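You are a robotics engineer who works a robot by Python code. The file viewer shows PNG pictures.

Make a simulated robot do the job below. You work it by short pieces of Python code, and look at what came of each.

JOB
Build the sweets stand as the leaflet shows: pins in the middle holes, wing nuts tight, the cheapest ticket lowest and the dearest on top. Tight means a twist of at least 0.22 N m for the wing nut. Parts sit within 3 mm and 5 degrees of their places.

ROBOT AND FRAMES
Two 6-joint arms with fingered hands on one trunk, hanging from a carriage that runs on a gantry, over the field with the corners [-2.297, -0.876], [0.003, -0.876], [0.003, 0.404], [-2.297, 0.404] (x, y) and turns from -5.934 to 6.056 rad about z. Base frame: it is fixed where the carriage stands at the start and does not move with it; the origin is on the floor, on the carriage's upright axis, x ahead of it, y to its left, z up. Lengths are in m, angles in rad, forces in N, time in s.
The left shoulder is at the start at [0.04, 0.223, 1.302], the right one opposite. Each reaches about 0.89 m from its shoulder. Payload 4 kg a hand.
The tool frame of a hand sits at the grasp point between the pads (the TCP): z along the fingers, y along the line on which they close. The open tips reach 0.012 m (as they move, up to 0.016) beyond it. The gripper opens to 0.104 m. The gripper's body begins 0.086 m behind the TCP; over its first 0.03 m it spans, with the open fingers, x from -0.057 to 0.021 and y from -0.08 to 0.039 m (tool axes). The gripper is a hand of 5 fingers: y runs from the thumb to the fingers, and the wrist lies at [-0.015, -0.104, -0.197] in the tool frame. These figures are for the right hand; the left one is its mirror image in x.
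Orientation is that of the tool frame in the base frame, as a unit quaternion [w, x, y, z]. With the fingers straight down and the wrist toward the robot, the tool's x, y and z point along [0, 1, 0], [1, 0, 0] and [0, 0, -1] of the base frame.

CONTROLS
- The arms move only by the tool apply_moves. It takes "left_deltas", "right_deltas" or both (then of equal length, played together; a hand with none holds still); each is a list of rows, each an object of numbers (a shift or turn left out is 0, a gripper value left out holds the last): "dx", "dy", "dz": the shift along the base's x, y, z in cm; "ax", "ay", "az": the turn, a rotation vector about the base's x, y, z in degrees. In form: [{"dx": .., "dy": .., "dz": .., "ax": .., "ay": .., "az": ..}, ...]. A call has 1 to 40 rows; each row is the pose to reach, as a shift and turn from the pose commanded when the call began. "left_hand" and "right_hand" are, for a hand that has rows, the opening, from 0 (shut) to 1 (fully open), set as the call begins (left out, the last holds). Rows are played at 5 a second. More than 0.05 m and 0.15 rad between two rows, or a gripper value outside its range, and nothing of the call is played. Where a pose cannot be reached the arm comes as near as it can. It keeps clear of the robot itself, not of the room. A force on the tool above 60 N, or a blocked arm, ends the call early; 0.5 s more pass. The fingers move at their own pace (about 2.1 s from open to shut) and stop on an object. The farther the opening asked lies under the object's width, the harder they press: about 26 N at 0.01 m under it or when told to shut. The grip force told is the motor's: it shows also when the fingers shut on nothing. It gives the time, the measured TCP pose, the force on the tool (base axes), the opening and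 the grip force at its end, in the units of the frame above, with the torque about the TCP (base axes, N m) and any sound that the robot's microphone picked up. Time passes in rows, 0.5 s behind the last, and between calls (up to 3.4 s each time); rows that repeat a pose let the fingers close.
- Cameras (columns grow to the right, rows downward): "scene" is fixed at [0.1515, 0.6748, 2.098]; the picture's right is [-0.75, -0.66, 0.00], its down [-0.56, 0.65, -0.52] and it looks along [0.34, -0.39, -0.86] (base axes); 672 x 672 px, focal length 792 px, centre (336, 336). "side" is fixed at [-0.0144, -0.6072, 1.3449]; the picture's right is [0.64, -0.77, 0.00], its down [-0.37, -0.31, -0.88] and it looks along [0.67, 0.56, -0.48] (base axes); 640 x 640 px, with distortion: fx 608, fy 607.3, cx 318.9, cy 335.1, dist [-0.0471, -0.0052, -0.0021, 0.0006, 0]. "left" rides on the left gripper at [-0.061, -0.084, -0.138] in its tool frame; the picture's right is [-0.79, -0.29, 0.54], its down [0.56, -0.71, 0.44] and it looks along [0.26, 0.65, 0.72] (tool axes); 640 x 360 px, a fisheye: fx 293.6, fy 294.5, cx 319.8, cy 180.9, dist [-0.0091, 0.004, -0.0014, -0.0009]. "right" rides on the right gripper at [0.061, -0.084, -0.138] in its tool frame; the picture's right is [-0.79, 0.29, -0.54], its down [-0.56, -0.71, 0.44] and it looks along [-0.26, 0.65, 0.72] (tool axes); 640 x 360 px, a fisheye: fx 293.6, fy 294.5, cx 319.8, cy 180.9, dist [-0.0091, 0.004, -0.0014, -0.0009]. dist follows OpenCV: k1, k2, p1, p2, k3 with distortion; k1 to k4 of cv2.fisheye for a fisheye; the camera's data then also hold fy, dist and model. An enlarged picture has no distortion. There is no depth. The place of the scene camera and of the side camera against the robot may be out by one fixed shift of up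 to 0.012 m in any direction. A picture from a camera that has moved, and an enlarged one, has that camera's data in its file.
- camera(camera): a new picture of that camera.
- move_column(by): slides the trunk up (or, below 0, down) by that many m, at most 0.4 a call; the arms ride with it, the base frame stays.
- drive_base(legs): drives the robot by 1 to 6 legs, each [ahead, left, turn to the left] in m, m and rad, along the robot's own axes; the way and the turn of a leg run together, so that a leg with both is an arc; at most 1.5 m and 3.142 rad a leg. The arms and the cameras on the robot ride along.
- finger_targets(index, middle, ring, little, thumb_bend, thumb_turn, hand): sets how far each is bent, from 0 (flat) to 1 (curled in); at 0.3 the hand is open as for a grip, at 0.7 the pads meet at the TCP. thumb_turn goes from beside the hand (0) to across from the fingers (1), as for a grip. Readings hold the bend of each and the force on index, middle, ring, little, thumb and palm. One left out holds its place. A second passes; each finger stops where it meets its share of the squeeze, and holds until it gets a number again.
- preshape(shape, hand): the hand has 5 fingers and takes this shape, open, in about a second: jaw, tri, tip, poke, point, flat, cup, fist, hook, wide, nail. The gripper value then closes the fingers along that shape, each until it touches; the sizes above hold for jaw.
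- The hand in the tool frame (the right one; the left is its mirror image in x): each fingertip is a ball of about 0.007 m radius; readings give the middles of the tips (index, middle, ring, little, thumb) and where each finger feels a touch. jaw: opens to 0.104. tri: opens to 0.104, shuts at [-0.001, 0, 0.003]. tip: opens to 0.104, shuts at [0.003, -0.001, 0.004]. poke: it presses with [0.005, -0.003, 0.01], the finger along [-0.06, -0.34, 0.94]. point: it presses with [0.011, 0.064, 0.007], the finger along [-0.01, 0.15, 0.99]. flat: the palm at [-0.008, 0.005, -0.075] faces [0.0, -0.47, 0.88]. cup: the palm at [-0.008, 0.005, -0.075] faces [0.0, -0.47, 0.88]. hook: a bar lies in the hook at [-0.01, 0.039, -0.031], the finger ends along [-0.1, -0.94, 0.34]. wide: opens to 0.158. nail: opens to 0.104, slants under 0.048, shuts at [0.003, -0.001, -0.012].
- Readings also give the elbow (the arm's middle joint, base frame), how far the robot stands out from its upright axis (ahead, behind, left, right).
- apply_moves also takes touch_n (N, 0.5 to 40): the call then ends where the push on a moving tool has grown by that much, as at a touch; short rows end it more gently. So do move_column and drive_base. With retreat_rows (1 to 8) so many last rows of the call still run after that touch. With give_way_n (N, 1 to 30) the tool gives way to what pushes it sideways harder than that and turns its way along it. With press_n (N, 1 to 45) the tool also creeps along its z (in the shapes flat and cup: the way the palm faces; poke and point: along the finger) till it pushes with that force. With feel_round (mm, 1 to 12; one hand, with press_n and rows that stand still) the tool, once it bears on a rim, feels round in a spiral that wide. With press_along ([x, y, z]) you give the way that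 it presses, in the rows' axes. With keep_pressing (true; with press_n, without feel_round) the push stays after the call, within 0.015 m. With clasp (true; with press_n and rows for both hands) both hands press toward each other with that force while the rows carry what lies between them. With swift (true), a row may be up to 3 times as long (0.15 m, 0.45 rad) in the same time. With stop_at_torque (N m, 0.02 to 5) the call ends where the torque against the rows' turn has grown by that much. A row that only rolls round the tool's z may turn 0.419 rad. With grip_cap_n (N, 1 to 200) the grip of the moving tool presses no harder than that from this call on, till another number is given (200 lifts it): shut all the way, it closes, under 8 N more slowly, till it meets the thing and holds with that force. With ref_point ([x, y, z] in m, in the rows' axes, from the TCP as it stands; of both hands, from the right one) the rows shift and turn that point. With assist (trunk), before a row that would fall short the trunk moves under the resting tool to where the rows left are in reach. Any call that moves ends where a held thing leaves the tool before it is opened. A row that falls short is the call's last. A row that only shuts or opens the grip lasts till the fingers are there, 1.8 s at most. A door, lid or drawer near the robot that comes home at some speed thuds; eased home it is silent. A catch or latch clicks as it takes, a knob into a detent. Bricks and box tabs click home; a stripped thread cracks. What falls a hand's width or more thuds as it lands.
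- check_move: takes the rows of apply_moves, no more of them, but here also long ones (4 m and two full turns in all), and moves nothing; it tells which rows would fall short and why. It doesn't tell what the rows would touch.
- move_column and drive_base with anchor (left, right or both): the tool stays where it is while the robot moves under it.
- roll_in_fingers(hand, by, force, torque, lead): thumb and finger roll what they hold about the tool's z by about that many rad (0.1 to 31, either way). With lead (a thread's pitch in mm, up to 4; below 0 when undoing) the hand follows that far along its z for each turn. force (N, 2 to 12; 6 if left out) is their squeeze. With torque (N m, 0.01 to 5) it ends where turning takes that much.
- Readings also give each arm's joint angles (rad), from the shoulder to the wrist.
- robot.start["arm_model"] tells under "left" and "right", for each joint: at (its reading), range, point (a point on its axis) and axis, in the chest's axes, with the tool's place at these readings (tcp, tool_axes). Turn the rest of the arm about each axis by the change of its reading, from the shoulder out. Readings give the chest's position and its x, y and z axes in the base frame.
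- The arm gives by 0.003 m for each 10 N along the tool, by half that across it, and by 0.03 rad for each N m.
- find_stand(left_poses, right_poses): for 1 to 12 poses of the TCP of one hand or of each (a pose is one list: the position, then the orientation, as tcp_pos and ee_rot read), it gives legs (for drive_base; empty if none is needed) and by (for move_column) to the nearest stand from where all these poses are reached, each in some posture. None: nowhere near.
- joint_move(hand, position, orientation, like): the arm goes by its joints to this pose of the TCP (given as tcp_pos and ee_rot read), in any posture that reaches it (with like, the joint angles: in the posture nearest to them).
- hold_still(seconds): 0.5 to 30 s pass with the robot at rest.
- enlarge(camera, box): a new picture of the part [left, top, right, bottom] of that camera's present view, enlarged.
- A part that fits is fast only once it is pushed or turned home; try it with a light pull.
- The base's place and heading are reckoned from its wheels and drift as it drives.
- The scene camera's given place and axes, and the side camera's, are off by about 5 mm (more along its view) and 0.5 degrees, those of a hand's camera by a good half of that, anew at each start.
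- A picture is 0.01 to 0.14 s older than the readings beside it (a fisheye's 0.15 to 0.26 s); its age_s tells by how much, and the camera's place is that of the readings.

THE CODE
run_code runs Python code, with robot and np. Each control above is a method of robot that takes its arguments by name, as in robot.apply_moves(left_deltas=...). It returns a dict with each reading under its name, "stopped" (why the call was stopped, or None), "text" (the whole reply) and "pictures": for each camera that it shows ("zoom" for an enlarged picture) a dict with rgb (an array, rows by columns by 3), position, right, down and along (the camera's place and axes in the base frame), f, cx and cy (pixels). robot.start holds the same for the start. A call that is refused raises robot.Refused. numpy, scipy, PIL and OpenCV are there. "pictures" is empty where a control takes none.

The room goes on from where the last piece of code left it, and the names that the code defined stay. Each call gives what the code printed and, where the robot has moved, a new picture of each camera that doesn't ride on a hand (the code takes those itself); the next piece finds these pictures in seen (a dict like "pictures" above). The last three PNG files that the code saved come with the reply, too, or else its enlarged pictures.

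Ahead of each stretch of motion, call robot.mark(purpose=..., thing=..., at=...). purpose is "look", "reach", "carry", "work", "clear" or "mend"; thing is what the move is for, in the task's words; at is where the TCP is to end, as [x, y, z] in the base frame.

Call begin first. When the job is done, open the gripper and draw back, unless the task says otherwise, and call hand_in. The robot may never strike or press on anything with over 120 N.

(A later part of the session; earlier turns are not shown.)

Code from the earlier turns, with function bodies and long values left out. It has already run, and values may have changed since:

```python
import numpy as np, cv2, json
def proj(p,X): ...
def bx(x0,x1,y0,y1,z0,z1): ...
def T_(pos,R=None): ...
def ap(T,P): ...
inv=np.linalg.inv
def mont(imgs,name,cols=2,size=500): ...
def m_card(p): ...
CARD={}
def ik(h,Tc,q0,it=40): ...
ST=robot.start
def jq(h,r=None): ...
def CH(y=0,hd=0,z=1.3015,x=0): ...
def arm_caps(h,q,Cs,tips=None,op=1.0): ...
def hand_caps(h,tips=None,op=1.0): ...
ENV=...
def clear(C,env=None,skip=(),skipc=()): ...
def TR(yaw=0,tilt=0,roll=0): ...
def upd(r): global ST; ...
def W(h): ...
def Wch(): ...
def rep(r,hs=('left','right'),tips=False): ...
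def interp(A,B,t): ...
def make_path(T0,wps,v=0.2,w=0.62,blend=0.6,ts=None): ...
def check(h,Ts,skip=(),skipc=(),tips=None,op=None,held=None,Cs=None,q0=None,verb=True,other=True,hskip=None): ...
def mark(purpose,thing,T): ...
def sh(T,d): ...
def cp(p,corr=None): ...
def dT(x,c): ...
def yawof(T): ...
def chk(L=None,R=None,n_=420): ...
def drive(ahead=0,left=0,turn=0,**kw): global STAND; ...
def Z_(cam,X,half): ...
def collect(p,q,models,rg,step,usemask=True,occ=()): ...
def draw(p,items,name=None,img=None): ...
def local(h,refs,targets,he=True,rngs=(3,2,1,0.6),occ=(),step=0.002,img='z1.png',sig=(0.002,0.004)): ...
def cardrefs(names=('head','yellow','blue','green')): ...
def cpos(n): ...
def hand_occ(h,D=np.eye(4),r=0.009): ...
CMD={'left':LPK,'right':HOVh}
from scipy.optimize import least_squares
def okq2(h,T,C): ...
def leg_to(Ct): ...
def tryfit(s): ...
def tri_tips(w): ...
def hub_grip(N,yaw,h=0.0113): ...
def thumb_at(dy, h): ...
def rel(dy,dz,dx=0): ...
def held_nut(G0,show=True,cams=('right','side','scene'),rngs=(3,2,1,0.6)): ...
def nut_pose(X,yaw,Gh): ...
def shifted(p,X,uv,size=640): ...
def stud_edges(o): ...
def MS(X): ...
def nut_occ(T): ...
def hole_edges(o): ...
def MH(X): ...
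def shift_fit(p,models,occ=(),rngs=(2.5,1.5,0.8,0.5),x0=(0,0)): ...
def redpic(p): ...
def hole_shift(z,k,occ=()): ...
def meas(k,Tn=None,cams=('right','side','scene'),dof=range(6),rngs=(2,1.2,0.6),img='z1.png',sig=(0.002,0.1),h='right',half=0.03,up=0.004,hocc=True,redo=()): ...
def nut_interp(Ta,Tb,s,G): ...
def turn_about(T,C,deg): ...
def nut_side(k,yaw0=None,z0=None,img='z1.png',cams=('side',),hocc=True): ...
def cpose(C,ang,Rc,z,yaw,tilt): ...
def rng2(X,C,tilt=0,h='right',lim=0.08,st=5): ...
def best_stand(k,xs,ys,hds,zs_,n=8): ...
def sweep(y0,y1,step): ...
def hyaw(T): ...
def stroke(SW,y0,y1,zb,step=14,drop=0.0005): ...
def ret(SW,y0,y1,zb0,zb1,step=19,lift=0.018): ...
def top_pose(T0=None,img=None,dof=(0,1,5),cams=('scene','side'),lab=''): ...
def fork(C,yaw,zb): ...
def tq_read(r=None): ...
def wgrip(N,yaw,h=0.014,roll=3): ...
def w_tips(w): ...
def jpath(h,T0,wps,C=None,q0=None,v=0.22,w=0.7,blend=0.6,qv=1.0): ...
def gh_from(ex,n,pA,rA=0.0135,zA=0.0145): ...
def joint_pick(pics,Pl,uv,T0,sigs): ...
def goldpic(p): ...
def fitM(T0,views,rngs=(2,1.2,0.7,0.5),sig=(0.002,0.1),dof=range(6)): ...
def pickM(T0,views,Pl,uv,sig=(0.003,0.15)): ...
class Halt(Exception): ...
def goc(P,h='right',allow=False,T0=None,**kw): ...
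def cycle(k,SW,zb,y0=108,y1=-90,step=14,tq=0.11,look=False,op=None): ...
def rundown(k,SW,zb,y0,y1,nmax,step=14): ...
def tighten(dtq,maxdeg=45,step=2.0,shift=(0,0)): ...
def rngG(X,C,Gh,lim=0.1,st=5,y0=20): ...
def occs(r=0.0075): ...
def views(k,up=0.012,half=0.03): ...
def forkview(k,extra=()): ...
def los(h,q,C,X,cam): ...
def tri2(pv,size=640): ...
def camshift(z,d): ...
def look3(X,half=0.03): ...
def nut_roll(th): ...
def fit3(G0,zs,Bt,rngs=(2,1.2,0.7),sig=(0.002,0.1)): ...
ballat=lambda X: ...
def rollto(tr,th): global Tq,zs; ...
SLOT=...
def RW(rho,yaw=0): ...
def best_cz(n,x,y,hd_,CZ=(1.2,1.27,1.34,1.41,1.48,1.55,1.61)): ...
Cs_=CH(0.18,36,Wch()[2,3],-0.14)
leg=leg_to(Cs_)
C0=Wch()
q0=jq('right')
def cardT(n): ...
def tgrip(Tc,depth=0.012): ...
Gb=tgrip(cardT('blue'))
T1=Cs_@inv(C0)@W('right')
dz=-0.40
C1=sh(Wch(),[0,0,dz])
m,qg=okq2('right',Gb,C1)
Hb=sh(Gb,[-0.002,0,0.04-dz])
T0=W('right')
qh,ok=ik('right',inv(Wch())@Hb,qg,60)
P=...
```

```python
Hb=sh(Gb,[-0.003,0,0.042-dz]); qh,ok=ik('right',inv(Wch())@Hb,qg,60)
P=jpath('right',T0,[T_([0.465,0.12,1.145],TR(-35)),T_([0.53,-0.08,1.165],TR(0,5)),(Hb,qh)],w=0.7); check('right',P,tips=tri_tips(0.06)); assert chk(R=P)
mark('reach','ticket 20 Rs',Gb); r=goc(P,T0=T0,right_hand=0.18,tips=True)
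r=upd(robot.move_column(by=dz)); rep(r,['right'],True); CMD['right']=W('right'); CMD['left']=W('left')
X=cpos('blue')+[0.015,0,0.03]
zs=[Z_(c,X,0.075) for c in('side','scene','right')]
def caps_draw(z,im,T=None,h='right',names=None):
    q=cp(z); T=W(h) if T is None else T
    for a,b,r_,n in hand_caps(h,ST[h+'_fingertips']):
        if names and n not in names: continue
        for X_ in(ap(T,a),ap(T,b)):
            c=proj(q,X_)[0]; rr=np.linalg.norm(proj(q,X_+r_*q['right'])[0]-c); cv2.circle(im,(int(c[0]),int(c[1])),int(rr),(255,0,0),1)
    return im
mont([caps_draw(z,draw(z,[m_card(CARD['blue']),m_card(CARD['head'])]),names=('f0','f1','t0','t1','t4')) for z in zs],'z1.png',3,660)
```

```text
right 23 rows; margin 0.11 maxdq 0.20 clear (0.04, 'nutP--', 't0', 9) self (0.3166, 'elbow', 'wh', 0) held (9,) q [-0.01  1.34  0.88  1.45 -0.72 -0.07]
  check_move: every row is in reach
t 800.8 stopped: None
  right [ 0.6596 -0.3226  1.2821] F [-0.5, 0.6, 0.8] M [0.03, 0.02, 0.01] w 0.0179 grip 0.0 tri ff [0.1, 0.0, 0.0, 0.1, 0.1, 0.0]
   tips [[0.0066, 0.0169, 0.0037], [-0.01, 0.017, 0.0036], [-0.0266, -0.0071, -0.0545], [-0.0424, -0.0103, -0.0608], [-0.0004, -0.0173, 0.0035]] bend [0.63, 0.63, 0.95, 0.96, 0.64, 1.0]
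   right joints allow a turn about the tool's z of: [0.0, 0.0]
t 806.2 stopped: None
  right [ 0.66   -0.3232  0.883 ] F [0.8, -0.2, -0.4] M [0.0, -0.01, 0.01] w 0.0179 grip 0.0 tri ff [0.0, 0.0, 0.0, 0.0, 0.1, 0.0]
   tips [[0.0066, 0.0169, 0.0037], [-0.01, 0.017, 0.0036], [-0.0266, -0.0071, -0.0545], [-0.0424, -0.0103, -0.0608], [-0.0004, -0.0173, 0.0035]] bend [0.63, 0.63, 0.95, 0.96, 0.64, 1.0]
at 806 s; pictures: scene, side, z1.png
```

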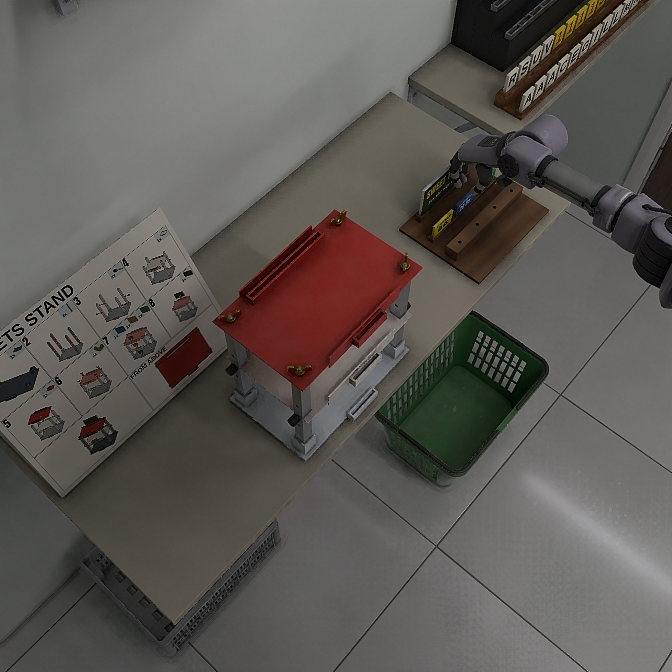

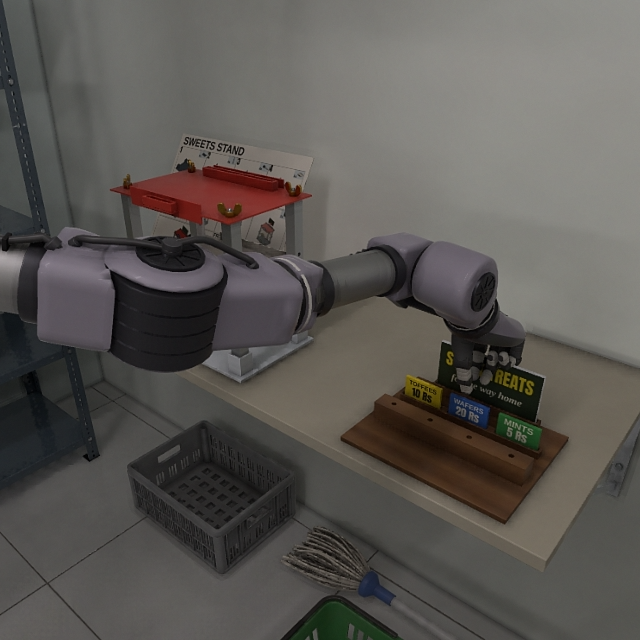

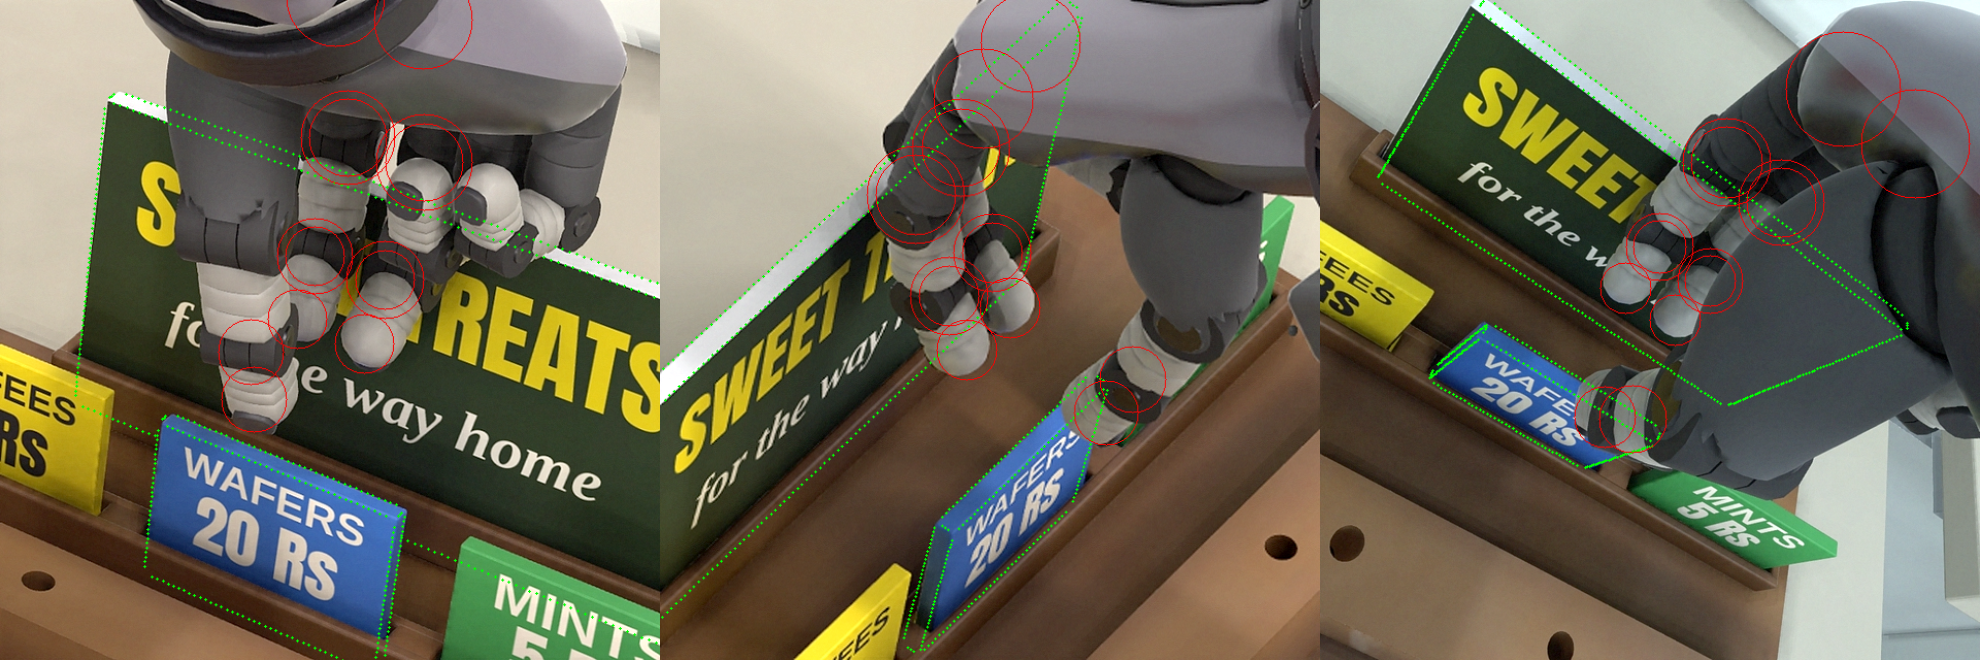

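```python
occ=hand_occ('right')+[([bx(-0.06,0.025,-0.06,0.045,-0.13,-0.02)],W('right'))]
D=local('right',cardrefs(),[(cpos('blue')+[0,0.01,-0.015],0.04),(cpos('yellow')+[0,0,-0.015],0.04),(cpos('head')+[0,0.06,-0.025],0.04),(cpos('green')+[0,-0.01,-0.015],0.04)],occ=occ)
print('W - true at ticket',(ap(D,cpos('blue'))-cpos('blue'))*1000, 'yaw',yawof(D))
m,qg=okq2('right',Gb,Wch()); print(clear(arm_caps('right',qg,Wch(),ST['right_fingertips']),skip=('blue',)))
Bi=tri2([(zs[0],(366*640/660,341*640/660)),(zs[1],((1006-660)*640/660,302*640/660))]); print('middle ball',Bi,ap(W('right'),[-0.01,0.0165,0.0037]))
```

```text
locate right d mm [ 0.27 -1.78 -0.72] deg [-0.01 -0.2   0.08] n 242 med 0.04
W - true at ticket [-0.9297  1.6727  0.3917] yaw -0.07545068862019795
(0.002, 'head', 'f1')
  miss [0.43, 0.43]
middle ball [ 0.6783 -0.3332  0.8808] [ 0.6767 -0.3331  0.8802]
at 806 s; pictures: z1.png
```

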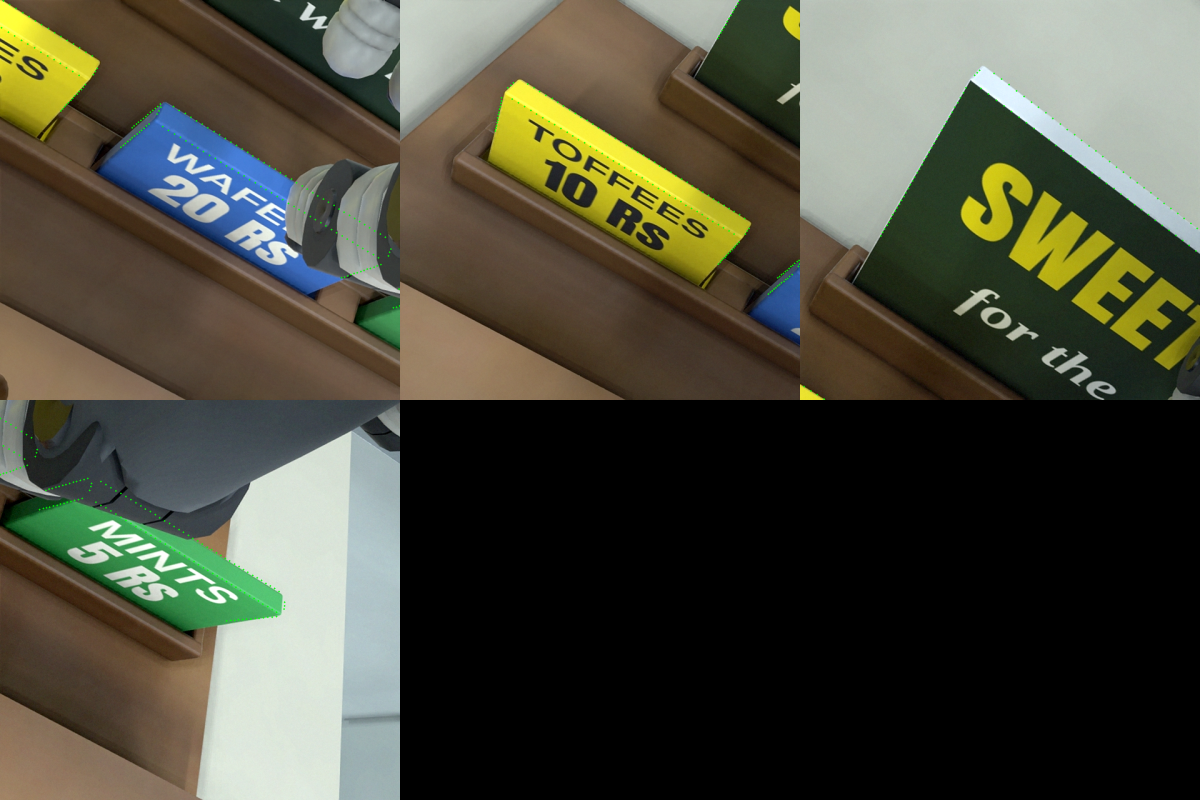

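```python
dW=np.array([-0.0012,0.001,0.0002])   # W minus true
G=sh(Gb,dW); T0=W('right')
P=make_path(T0,[sh(G,[-0.002,0,0.012]),sh(G,[-0.0005,0,0])],ts=[0.5,0.3],blend=0.4)
mark('reach','ticket 20 Rs',G); r=goc(P,T0=T0,tips=True,allow=True)
zs=[Z_(c,cpos('blue')+[0.012,0,0.005],0.055) for c in('side','scene','right')]
mont([draw(z,[m_card(CARD['blue']),m_card(CARD['head'])]) for z in zs],'z1.png',3,660)
```

```text
t 807.6 stopped: None
  right [ 0.6605 -0.321   0.8418] F [-0.2, 0.6, 0.2] M [-0.02, -0.01, 0.01] w 0.0179 grip 0.1 tri ff [0.1, 0.0, 0.0, 0.0, 0.0, 0.0]
   tips [[0.0066, 0.0169, 0.0037], [-0.01, 0.017, 0.0036], [-0.0266, -0.0071, -0.0545], [-0.0424, -0.0103, -0.0608], [-0.0004, -0.0173, 0.0035]] bend [0.63, 0.63, 0.95, 0.96, 0.64, 1.0]
   right joints allow a turn about the tool's z of: [0.0, 0.0]
at 808 s; pictures: scene, side, z1.png
```

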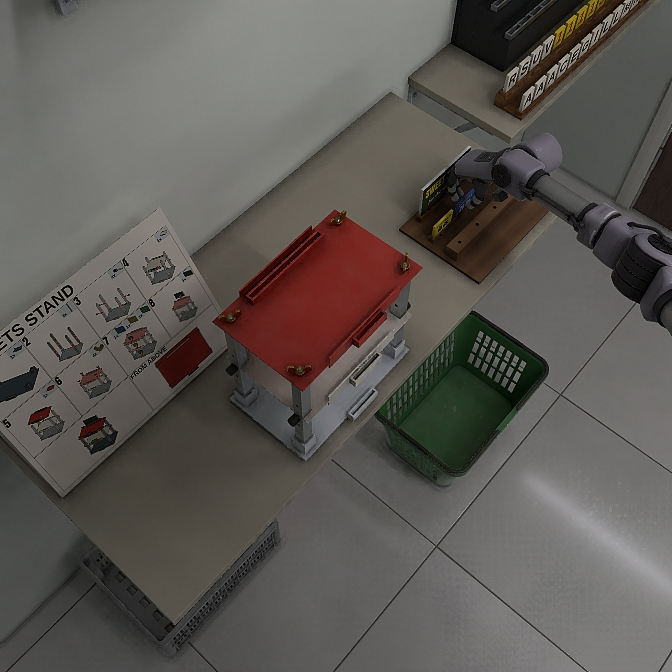

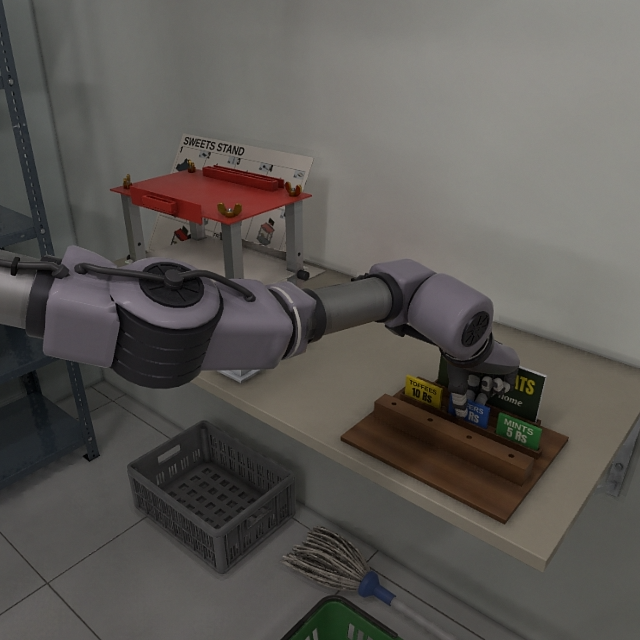

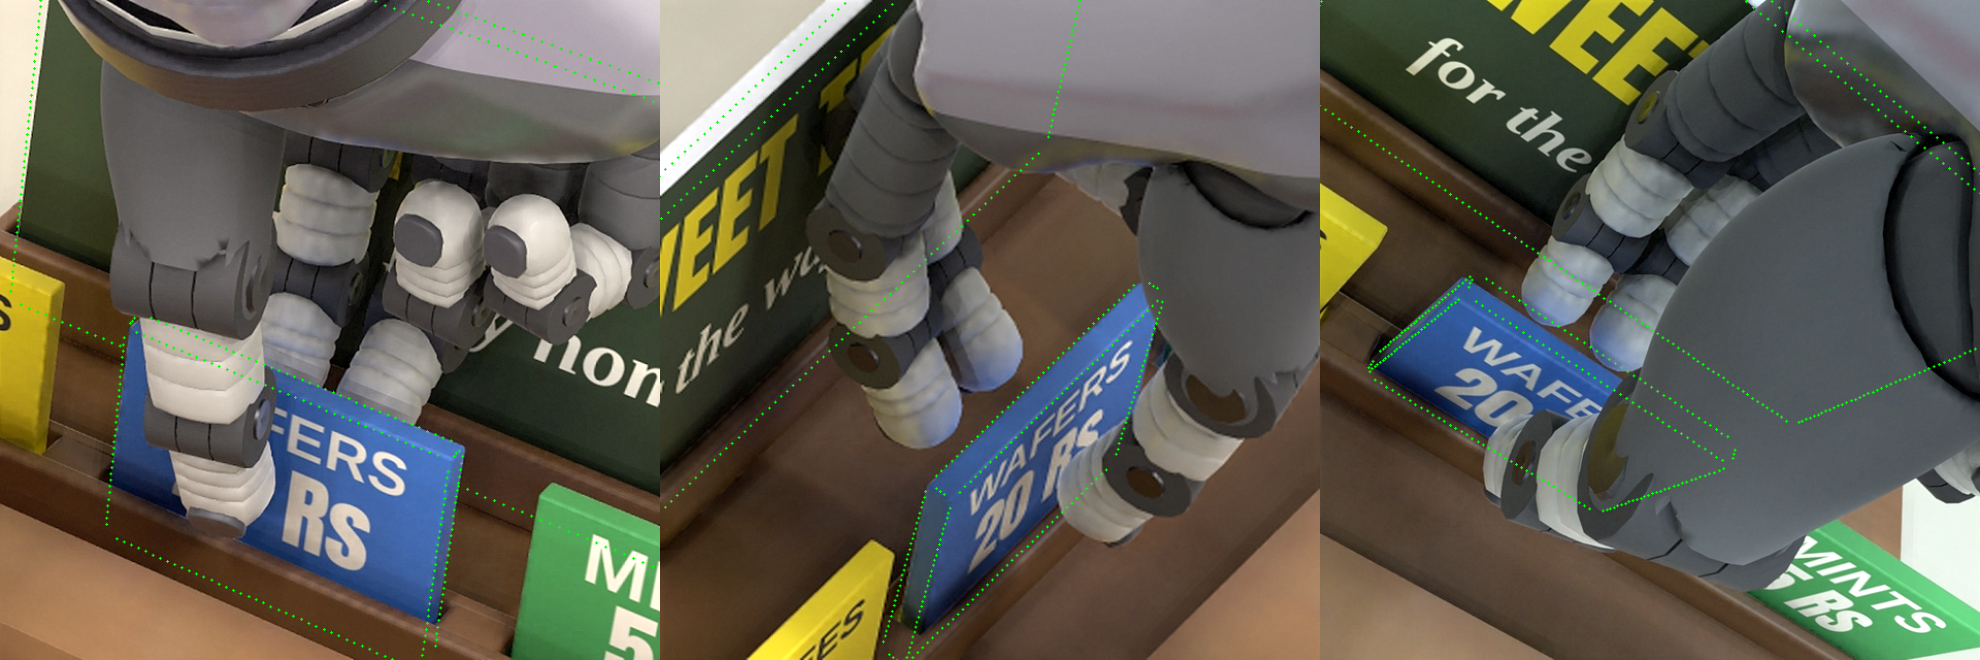

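```python
mark('reach','ticket 20 Rs',G); r=goc([CMD['right']],right_hand=0,grip_cap_n=9,tips=True,allow=True)
zs=[Z_(c,cpos('blue')+[0.005,0,-0.005],0.05) for c in('side','scene','right')]
mont([draw(z,[m_card(CARD['blue'])]) for z in zs],'z1.png',3,660)
```

```text
t 808.9 stopped: None
  right [ 0.6605 -0.3211  0.8417] F [1.0, 0.8, -0.3] M [-0.01, 0.04, -0.02] w 0.0021 grip 9.2 tri ff [3.2, 2.6, 0.0, 0.1, 5.9, 0.0]
   tips [[0.0061, 0.0078, 0.0038], [-0.0099, 0.0075, 0.0039], [-0.0255, -0.006, -0.0564], [-0.0413, -0.0106, -0.0635], [0.0002, -0.0074, 0.0035]] bend [0.7, 0.7, 0.96, 0.97, 0.69, 1.0]
   right_touch: [[0.0056, 0.0027, 0.0032], [-0.0106, 0.0031, 0.0038], -, -, [0.0008, -0.0017, 0.0033]] | right joints allow a turn about the tool's z of: [0.0, 0.0]
at 809 s; pictures: scene, side, z1.png
```

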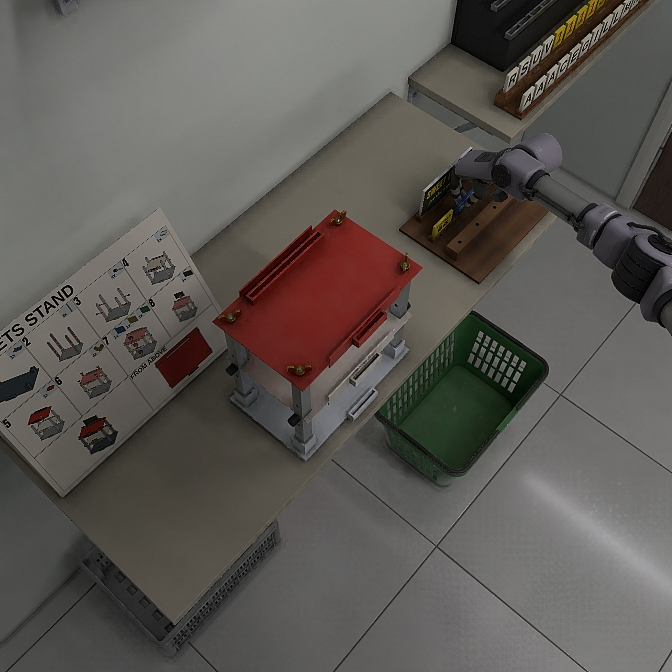

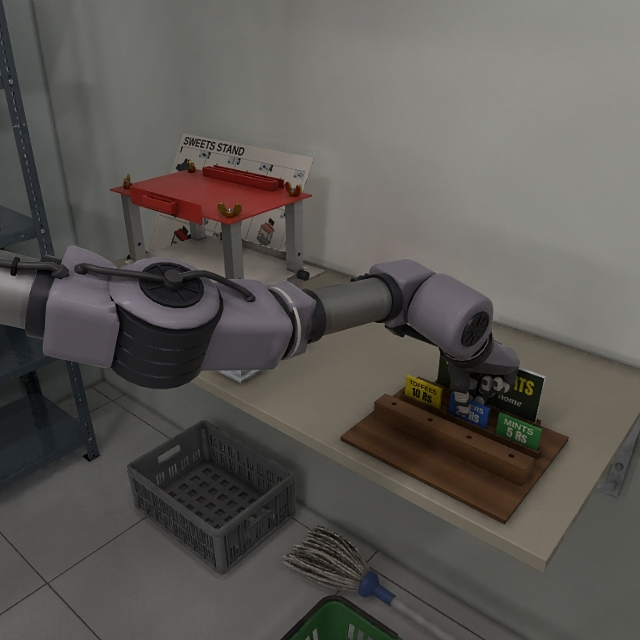

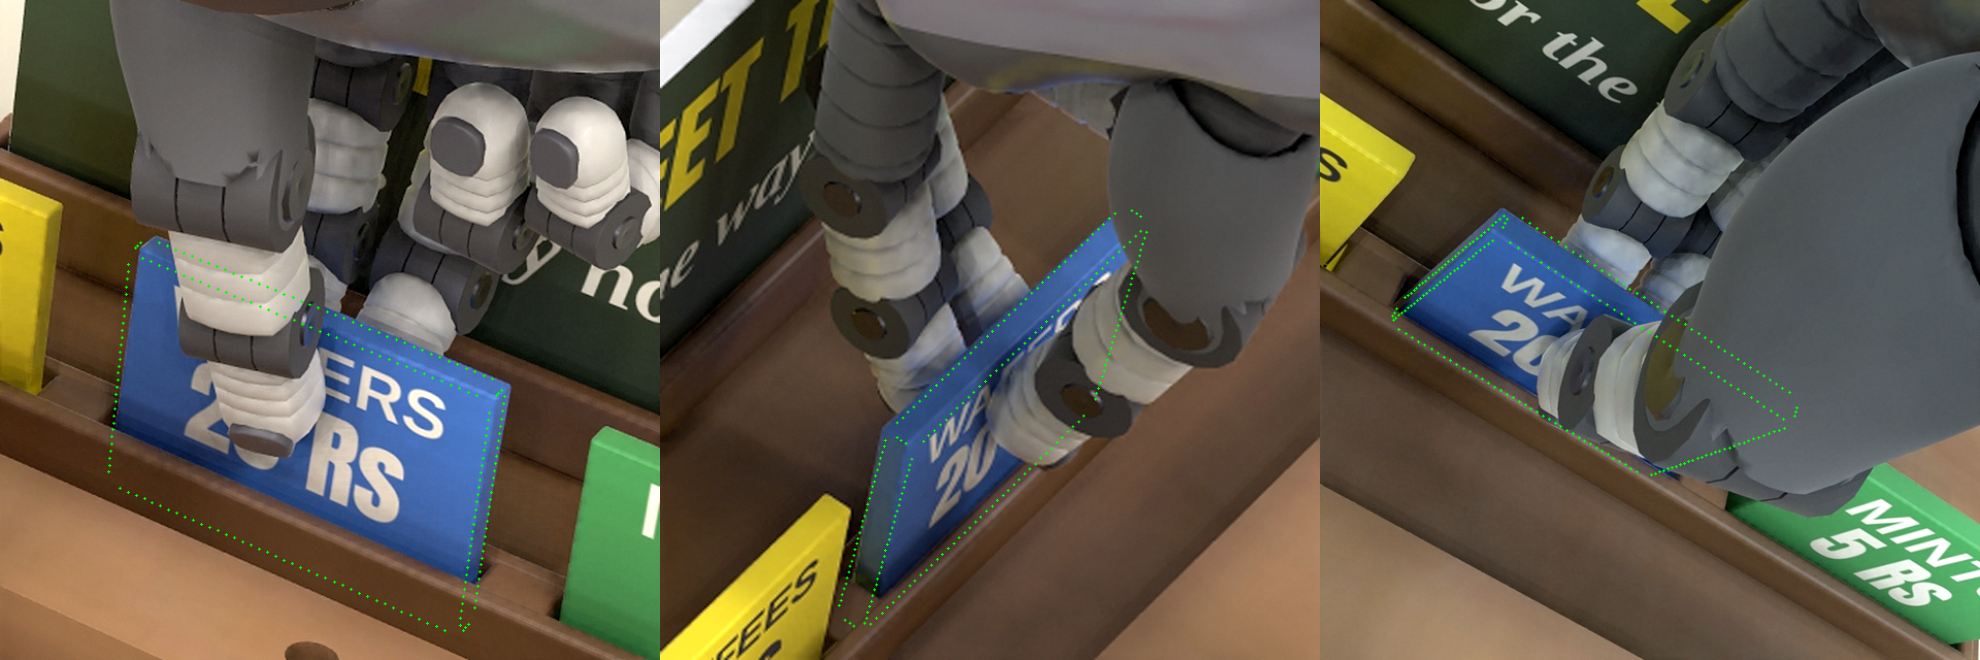

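```python
CB=[bx(-0.0025,0.0025,-0.03,0.03,-0.045,0)]
Gc=inv(sh(W('right'),-dW))@sh(cardT('blue'),[0.001,0,0]); ENV.pop('blue')
mark('carry','ticket 20 Rs',SLOT['blue'][:3,3]+[0,0,0.024])
r=upd(robot.move_column(by=0.25)); rep(r,['right'],True); CMD['right']=W('right'); CMD['left']=W('left')
def fingers_occ(T=None):
    T=W('right') if T is None else T; out=[]
    for a,b,r_,n in hand_caps('right',ST['right_fingertips']):
        if n in('wrist','cam'): continue
        d=b-a; L=np.linalg.norm(d); z=d/L; x=np.cross(z,[0,1,0.01]); x/=np.linalg.norm(x); rr=r_*(1.35 if n=='th' else 1.1)
        out.append(([bx(-rr,rr,-rr,rr,-rr*0.8,L+rr)],T@T_(a,np.c_[x,np.cross(z,x),z])))
    return out
Tc=W('right')@Gc
zs=[Z_(c,ap(Tc,[0,0,-0.02]),0.045) for c in('side','scene','right')]
mont([draw(z,[(CB,Tc)]) for z in zs if z is not None],'z1.png',3,660)
```

```text
t 812.6 stopped: None
  right [ 0.6609 -0.3218  1.0918] F [0.0, -0.4, -0.9] M [-0.02, -0.03, -0.05] w 0.0023 grip 9.0 tri ff [4.5, 3.5, 0.0, 0.0, 7.8, 0.0]
   tips [[0.0061, 0.0078, 0.0038], [-0.0099, 0.0075, 0.0039], [-0.0272, -0.0049, -0.0656], [-0.0433, -0.0081, -0.0702], [0.0002, -0.0074, 0.0035]] bend [0.7, 0.7, 1.0, 1.0, 0.69, 1.0]
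   right_touch: [[0.0065, 0.0029, 0.0034], [-0.0096, 0.0025, 0.0033], -, -, [0.0004, -0.0017, 0.0033]]
at 813 s; pictures: scene, side, z1.png
```

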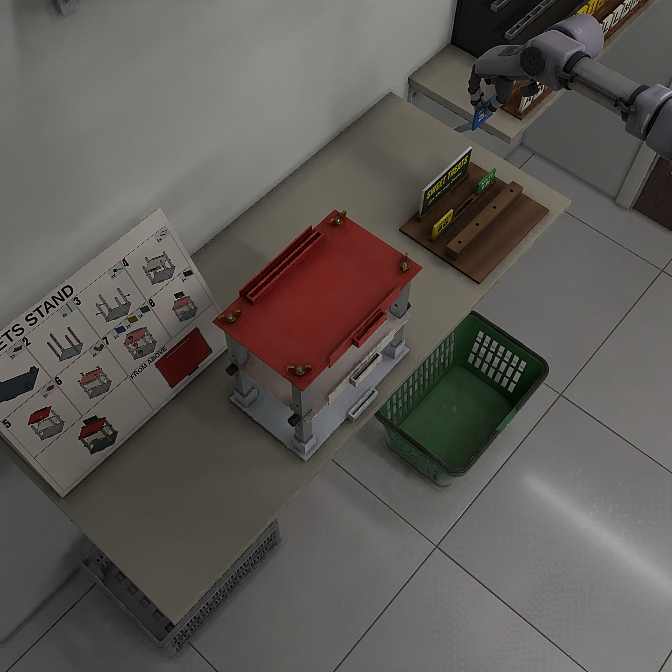

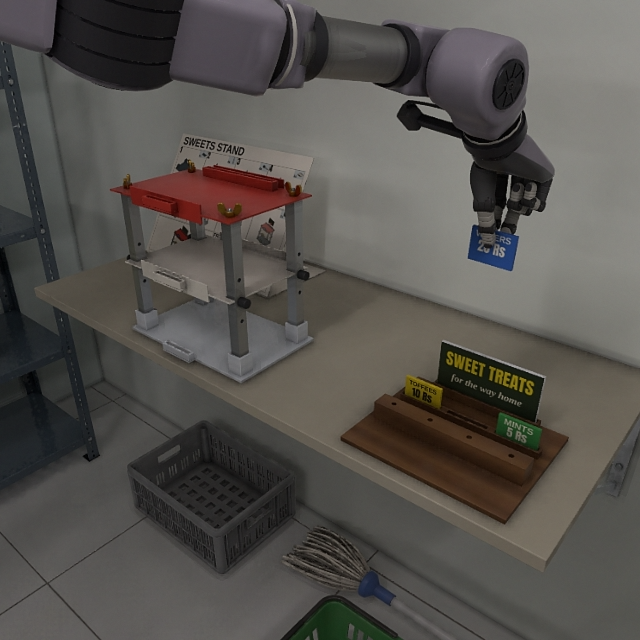

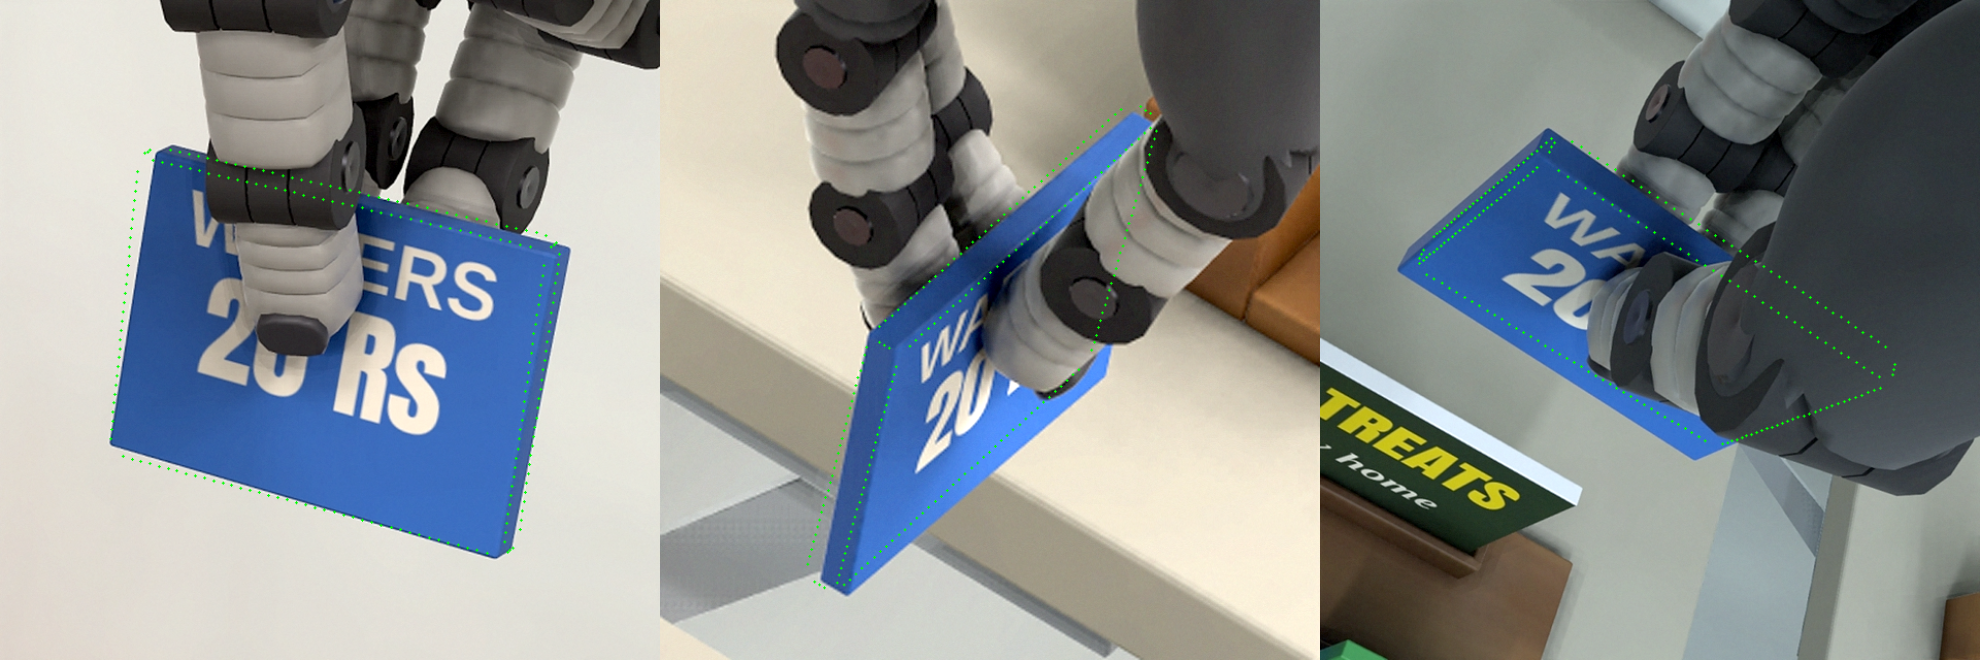

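```python
def fitB(T0,B,views,picks=None,size=660,rngs=(1.5,1,0.6),sig=(0.004,0.15),step=0.0015,verb=True):
    """views: (pic, sigma of its shift, occluders); picks: per view (local points, uv)"""
    n=len(views); x=np.zeros(6+3*n); Q=[cp(v[0]) for v in views]; S_=np.r_[[sig[0]]*3,[sig[1]]*3,np.repeat([v[1] for v in views],3)]; xs=np.r_[[.001]*3,[.01]*3,[.001]*3*n]
    pose=lambda x,i: sh(dT(x[:6],T0[:3,3])@T0,x[6+3*i:9+3*i])
    if picks:
        f=lambda x:np.concatenate([((proj(Q[i],ap(pose(x,i),np.array(pk_[0])))*size/views[i][0]['rgb'].shape[0]-np.array(pk_[1],float))/2.5).ravel() for i,pk_ in enumerate(picks) if pk_]+[x/S_])
        s=least_squares(f,x,x_scale=xs); x=s.x; print('  picks res',np.round(s.fun[:-6-3*n],1))
    for rg in rngs:
        D=[collect(views[i][0],Q[i],[(B,pose(x,i))],rg,step,occ=views[i][2]) for i in range(n)]
        f=lambda x:np.concatenate([((proj(Q[i],ap(pose(x,i),P))-e)*nn).sum(1)/k_/0.25 for i in range(n) for _,P,e,nn,k_ in D[i]]+[x/S_])
        s=least_squares(f,x,loss='cauchy',f_scale=max(1,rg),x_scale=xs,max_nfev=30); x=s.x
    if verb: print('  fitB d',np.round(x[:3]*1000,1),np.round(np.degrees(x[3:6]),1),'shifts',np.round(x[6:]*1000,1),'n',[sum(len(a_[1]) for a_ in d) for d in D] if rngs else '')
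    return dT(x[:6],T0[:3,3])@T0,[draw(views[i][0],[(B,pose(x,i))]) for i in range(n)],[pose(x,i) for i in range(n)]
f_,b_=-0.0025,0.0025; h_=-0.045
picks=[([(f_,.03,0),(f_,-.03,0),(f_,.03,h_),(f_,-.03,h_)],[(157,153),(557,257),(110,443),(497,558)]),
       ([(f_,.03,0),(f_,.03,h_),(f_,-.03,h_),(b_,.03,0),(b_,-.03,0)],[(232,342),(186,595),(445,378),(208,335),(473,112)]),
       ([(f_,.03,h_),(f_,-.03,h_),(b_,.03,0)],[(78,270),(376,460),(228,128)])]
fo=fingers_occ()
Tc2,ims,ps=fitB(Tc,CB,[(zs[0],0.002,fo),(zs[1],0.002,fo),(zs[2],0.0003,fo)],picks); mont(ims,'z1.png',3,660)
Gc=inv(W('right'))@ps[2]; print(Gc)
```

```text
picks res [-0.5 -1.7 -0.5 -1.7  0.6  1.9  0.2  1.8  1.8  2.2 -1.5  1.8 -0.5  0.2 -0.5 -2.2  0.6 -1.8 -0.1  0.2 -0.9  0.   1.2 -0.3]
  fitB d [ 3.4  0.4 -5.8] [ 1.2  4.3 -1.2] shifts [ 1.  -0.5  5.5  0.1 -7.4 -0.  -0.   0.  -0. ] n [120, 79, 80]
[[-0.0176  0.9997 -0.0178 -0.0013]
 [ 0.9968  0.0189  0.0772  0.0042]
 [ 0.0775 -0.0164 -0.9969 -0.0035]
 [ 0.      0.      0.      1.    ]]
at 813 s; pictures: z1.png
```

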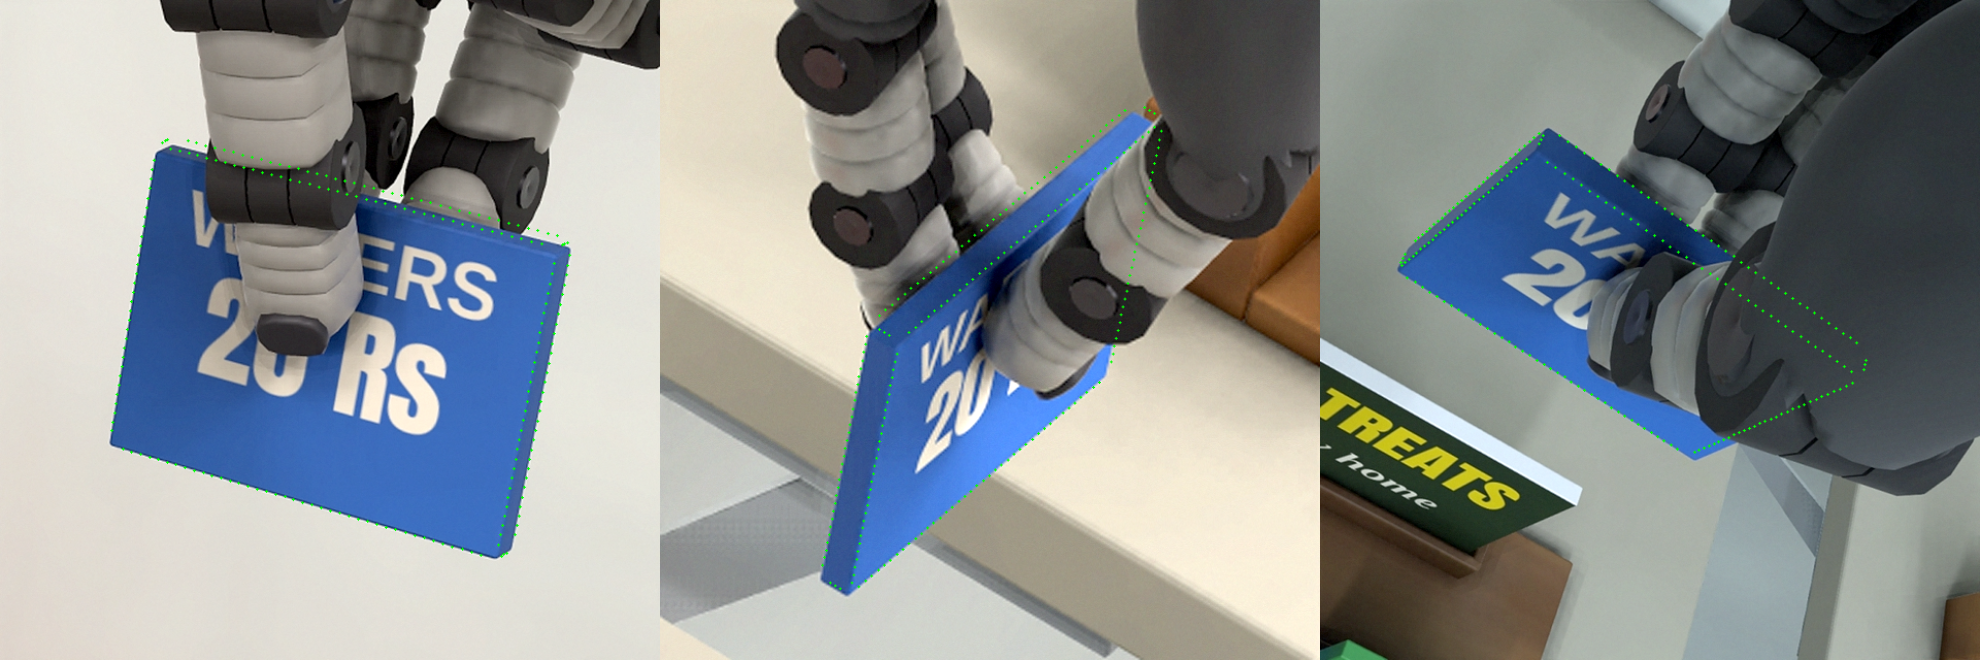

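```python
def mkpicks(h_): return [([(f_,.03,0),(f_,-.03,0),(f_,.03,h_),(f_,-.03,h_)],[(157,153),(557,257),(110,443),(497,558)]),
       ([(f_,.03,0),(f_,.03,h_),(f_,-.03,h_),(b_,.03,0),(b_,-.03,0)],[(232,342),(186,595),(445,378),(208,335),(473,112)]),
       ([(f_,.03,h_),(f_,-.03,h_),(b_,.03,0)],[(78,270),(376,460),(228,128)])]
for hh in(0.041,0.042,0.043,0.044):
    B=[bx(-0.0025,0.0025,-0.03,0.03,-hh,0)]; print(hh)
    Tc2,ims,ps=fitB(Tc,B,[(zs[0],0.002,fo),(zs[1],0.002,fo),(zs[2],0.0003,fo)],mkpicks(-hh))
    if hh==0.042: mont(ims,'z1.png',3,660)
```

```text
0.041
  picks res [ 0.1  1.5  0.9  4.3 -1.  -4.2 -0.3 -1.9  0.4  3.6  1.6 -2.3  1.9 -2.6 -2.  -0.3 -1.8  1.6 -0.1 -0.7  0.8  0.9 -0.1 -0. ]
  fitB d [-3.   2.7  2.3] [ 1.1  4.7 -1.5] shifts [ 6.2 -3.2 -6.   1.   0.6 -0.5 -0.   0.   0. ] n [117, 67, 71]
0.042
  picks res [ 0.   0.7  0.6  2.8 -0.7 -2.6 -0.2 -1.   0.8  3.2  0.8 -1.2  1.3 -1.9 -1.6 -0.8 -1.2  0.7 -0.1 -0.4  0.3  0.7  0.3 -0.1]
  fitB d [-1.5  2.1  0.4] [ 1.1  4.5 -1.6] shifts [ 4.  -2.9 -2.8  0.5 -0.7  0.4 -0.   0.   0. ] n [121, 72, 76]
0.043
  picks res [-0.1 -0.1  0.2  1.3 -0.3 -1.1 -0.1 -0.   1.1  2.9  0.  -0.2  0.7 -1.1 -1.3 -1.3 -0.6 -0.2 -0.2 -0.2 -0.1  0.4  0.6 -0.2]
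  fitB d [ 0.3  1.5 -1.9] [ 1.   4.6 -1.6] shifts [ 2.1 -2.4  0.5  0.2 -2.9  0.6 -0.   0.1 -0. ] n [121, 72, 76]
0.044
  picks res [-0.3 -0.9 -0.1 -0.2  0.2  0.4  0.   0.9  1.4  2.5 -0.7  0.8  0.1 -0.5 -0.9 -1.8 -0.  -1.  -0.2  0.  -0.5  0.2  0.9 -0.3]
  fitB d [ 1.4  1.1 -3.2] [ 1.2  4.2 -1.2] shifts [ 3.3 -1.   1.8  0.2 -4.5  0.2 -0.   0.  -0. ] n [123, 78, 85]
at 813 s; pictures: z1.png
```

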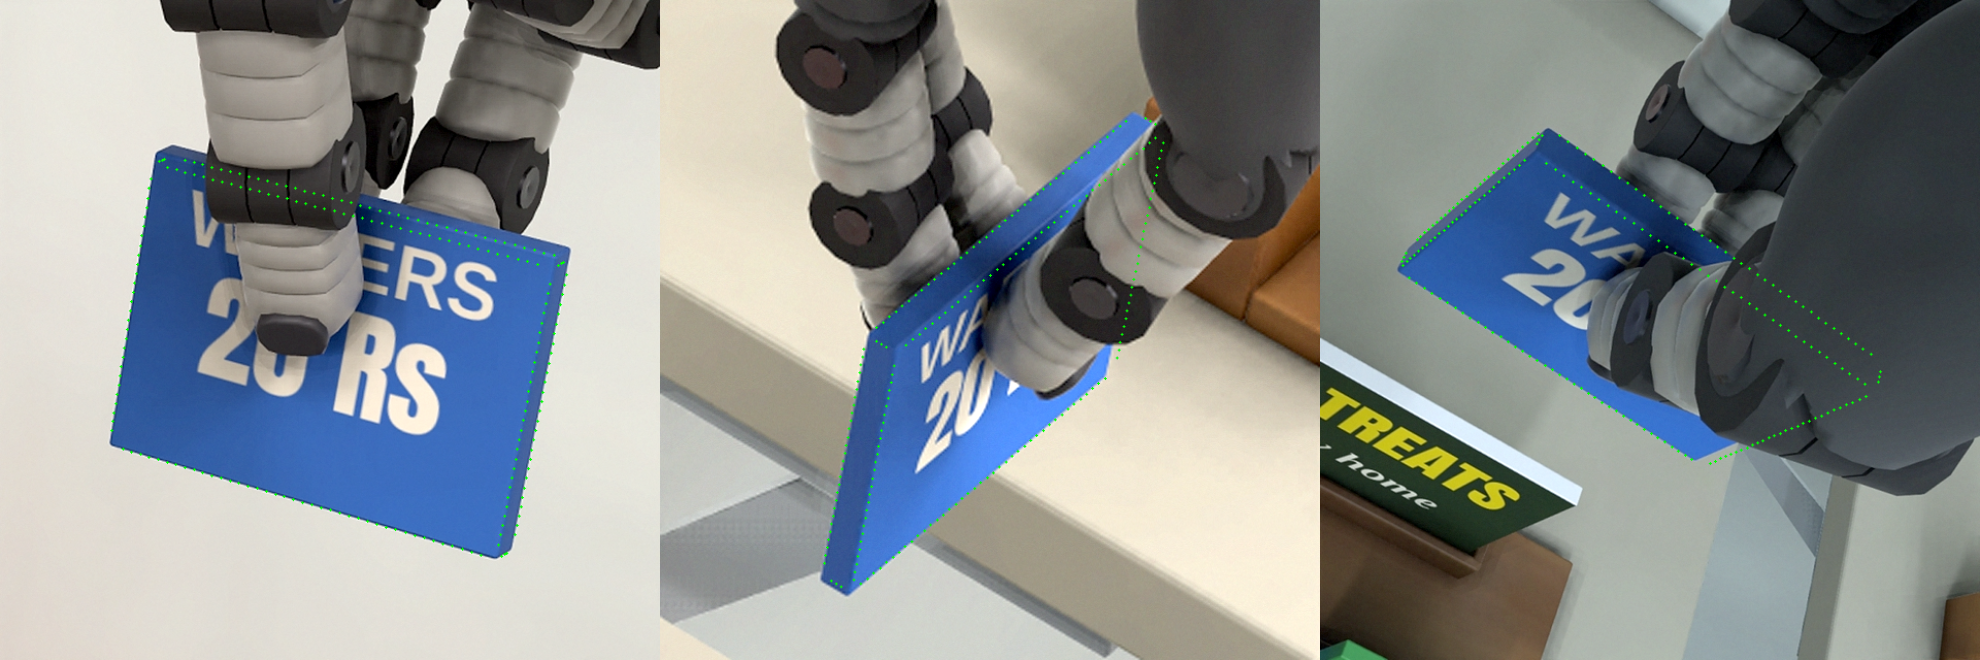

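```python
CH_=0.044; CB=[bx(-0.0025,0.0025,-0.03,0.03,-CH_,0)]
Tc2,ims,ps=fitB(Tc,CB,[(zs[0],0.0004,fo),(zs[1],0.0004,fo),(zs[2],0.0002,fo)],mkpicks(-CH_),sig=(0.002,0.15))
Gc=inv(W('right'))@Tc2; print(Gc,'mid-plane at pinch',ap(inv(Gc),[0,0.0002,0.0035]))
def card_at(n,up,h=None): return SLOT[n]@T_([0,0,up+(CH_ if h is None else h)])
Hh=card_at('blue',0.006)@inv(Gc); print(Hh); T0=W('right')
m,qg=okq2('right',Hh,Wch()); print(m,qg)
for via in([T_([0.60,-0.10,1.15],TR(5)),sh(Hh,[0,-0.05,0.028])],):
    P=jpath('right',T0,via+[(Hh,qg)],v=0.25); check('right',P,held=(CB,Gc)); print(np.round([np.r_[T[:3,3],hyaw(T),T[2,2]] for T in P[::2]],3))
    P=make_path(T0,via+[Hh],v=0.25); check('right',P,held=(CB,Gc)); chk(R=P)
```

```text
picks res [-1.3 -0.8 -0.7 -0.  -0.9  0.7 -0.6  1.3  1.4  2.7 -0.9  1.  -0.3 -0.4 -1.  -1.6 -0.4 -1.   1.1  0.2  1.2  0.4  2.7 -0.3]
  fitB d [ 1.8  0.9 -3.7] [ 1.2  4.4 -1.2] shifts [ 3.2 -0.7  2.2  0.2 -5.1  0.1 -0.   0.1 -0.1] n [124, 72, 85]
[[-0.0174  0.9997 -0.0184 -0.0008]
 [ 0.9967  0.0188  0.0789  0.0028]
 [ 0.0793 -0.0169 -0.9967 -0.0057]
 [ 0.      0.      0.      1.    ]] mid-plane at pinch [-0.0019  0.0006 -0.0094]
[[-0.0303  0.9964  0.0795  0.5236]
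 [ 0.9994  0.0316 -0.0159  0.1594]
 [-0.0184  0.0789 -0.9967  1.1236]
 [ 0.      0.      0.      1.    ]]
0.44326789742013406 [ 0.2604  0.2558  1.9019 -0.156  -1.5639  0.5551]
Traceback (most recent call last):
  File "code363", line 8, in <module>
    P=jpath('right',T0,via+[(Hh,qg)],v=0.25); check('right',P,held=(CB,Gc)); print(np.round([np.r_[T[:3,3],hyaw(T),T[2,2]] for T in P[::2]],3))
  File "code251", line 6, in jpath
    T,seed=wp if isinstance(wp,tuple) else (wp,Q[-1]); q,ok=ik(h,inv(C)@T,seed,80); assert ok,T[:3,3]; Q.append(q)
                                                                                           ^^
AssertionError: [ 0.6  -0.1   1.15]
at 813 s; pictures: none, as the robot has not moved
```

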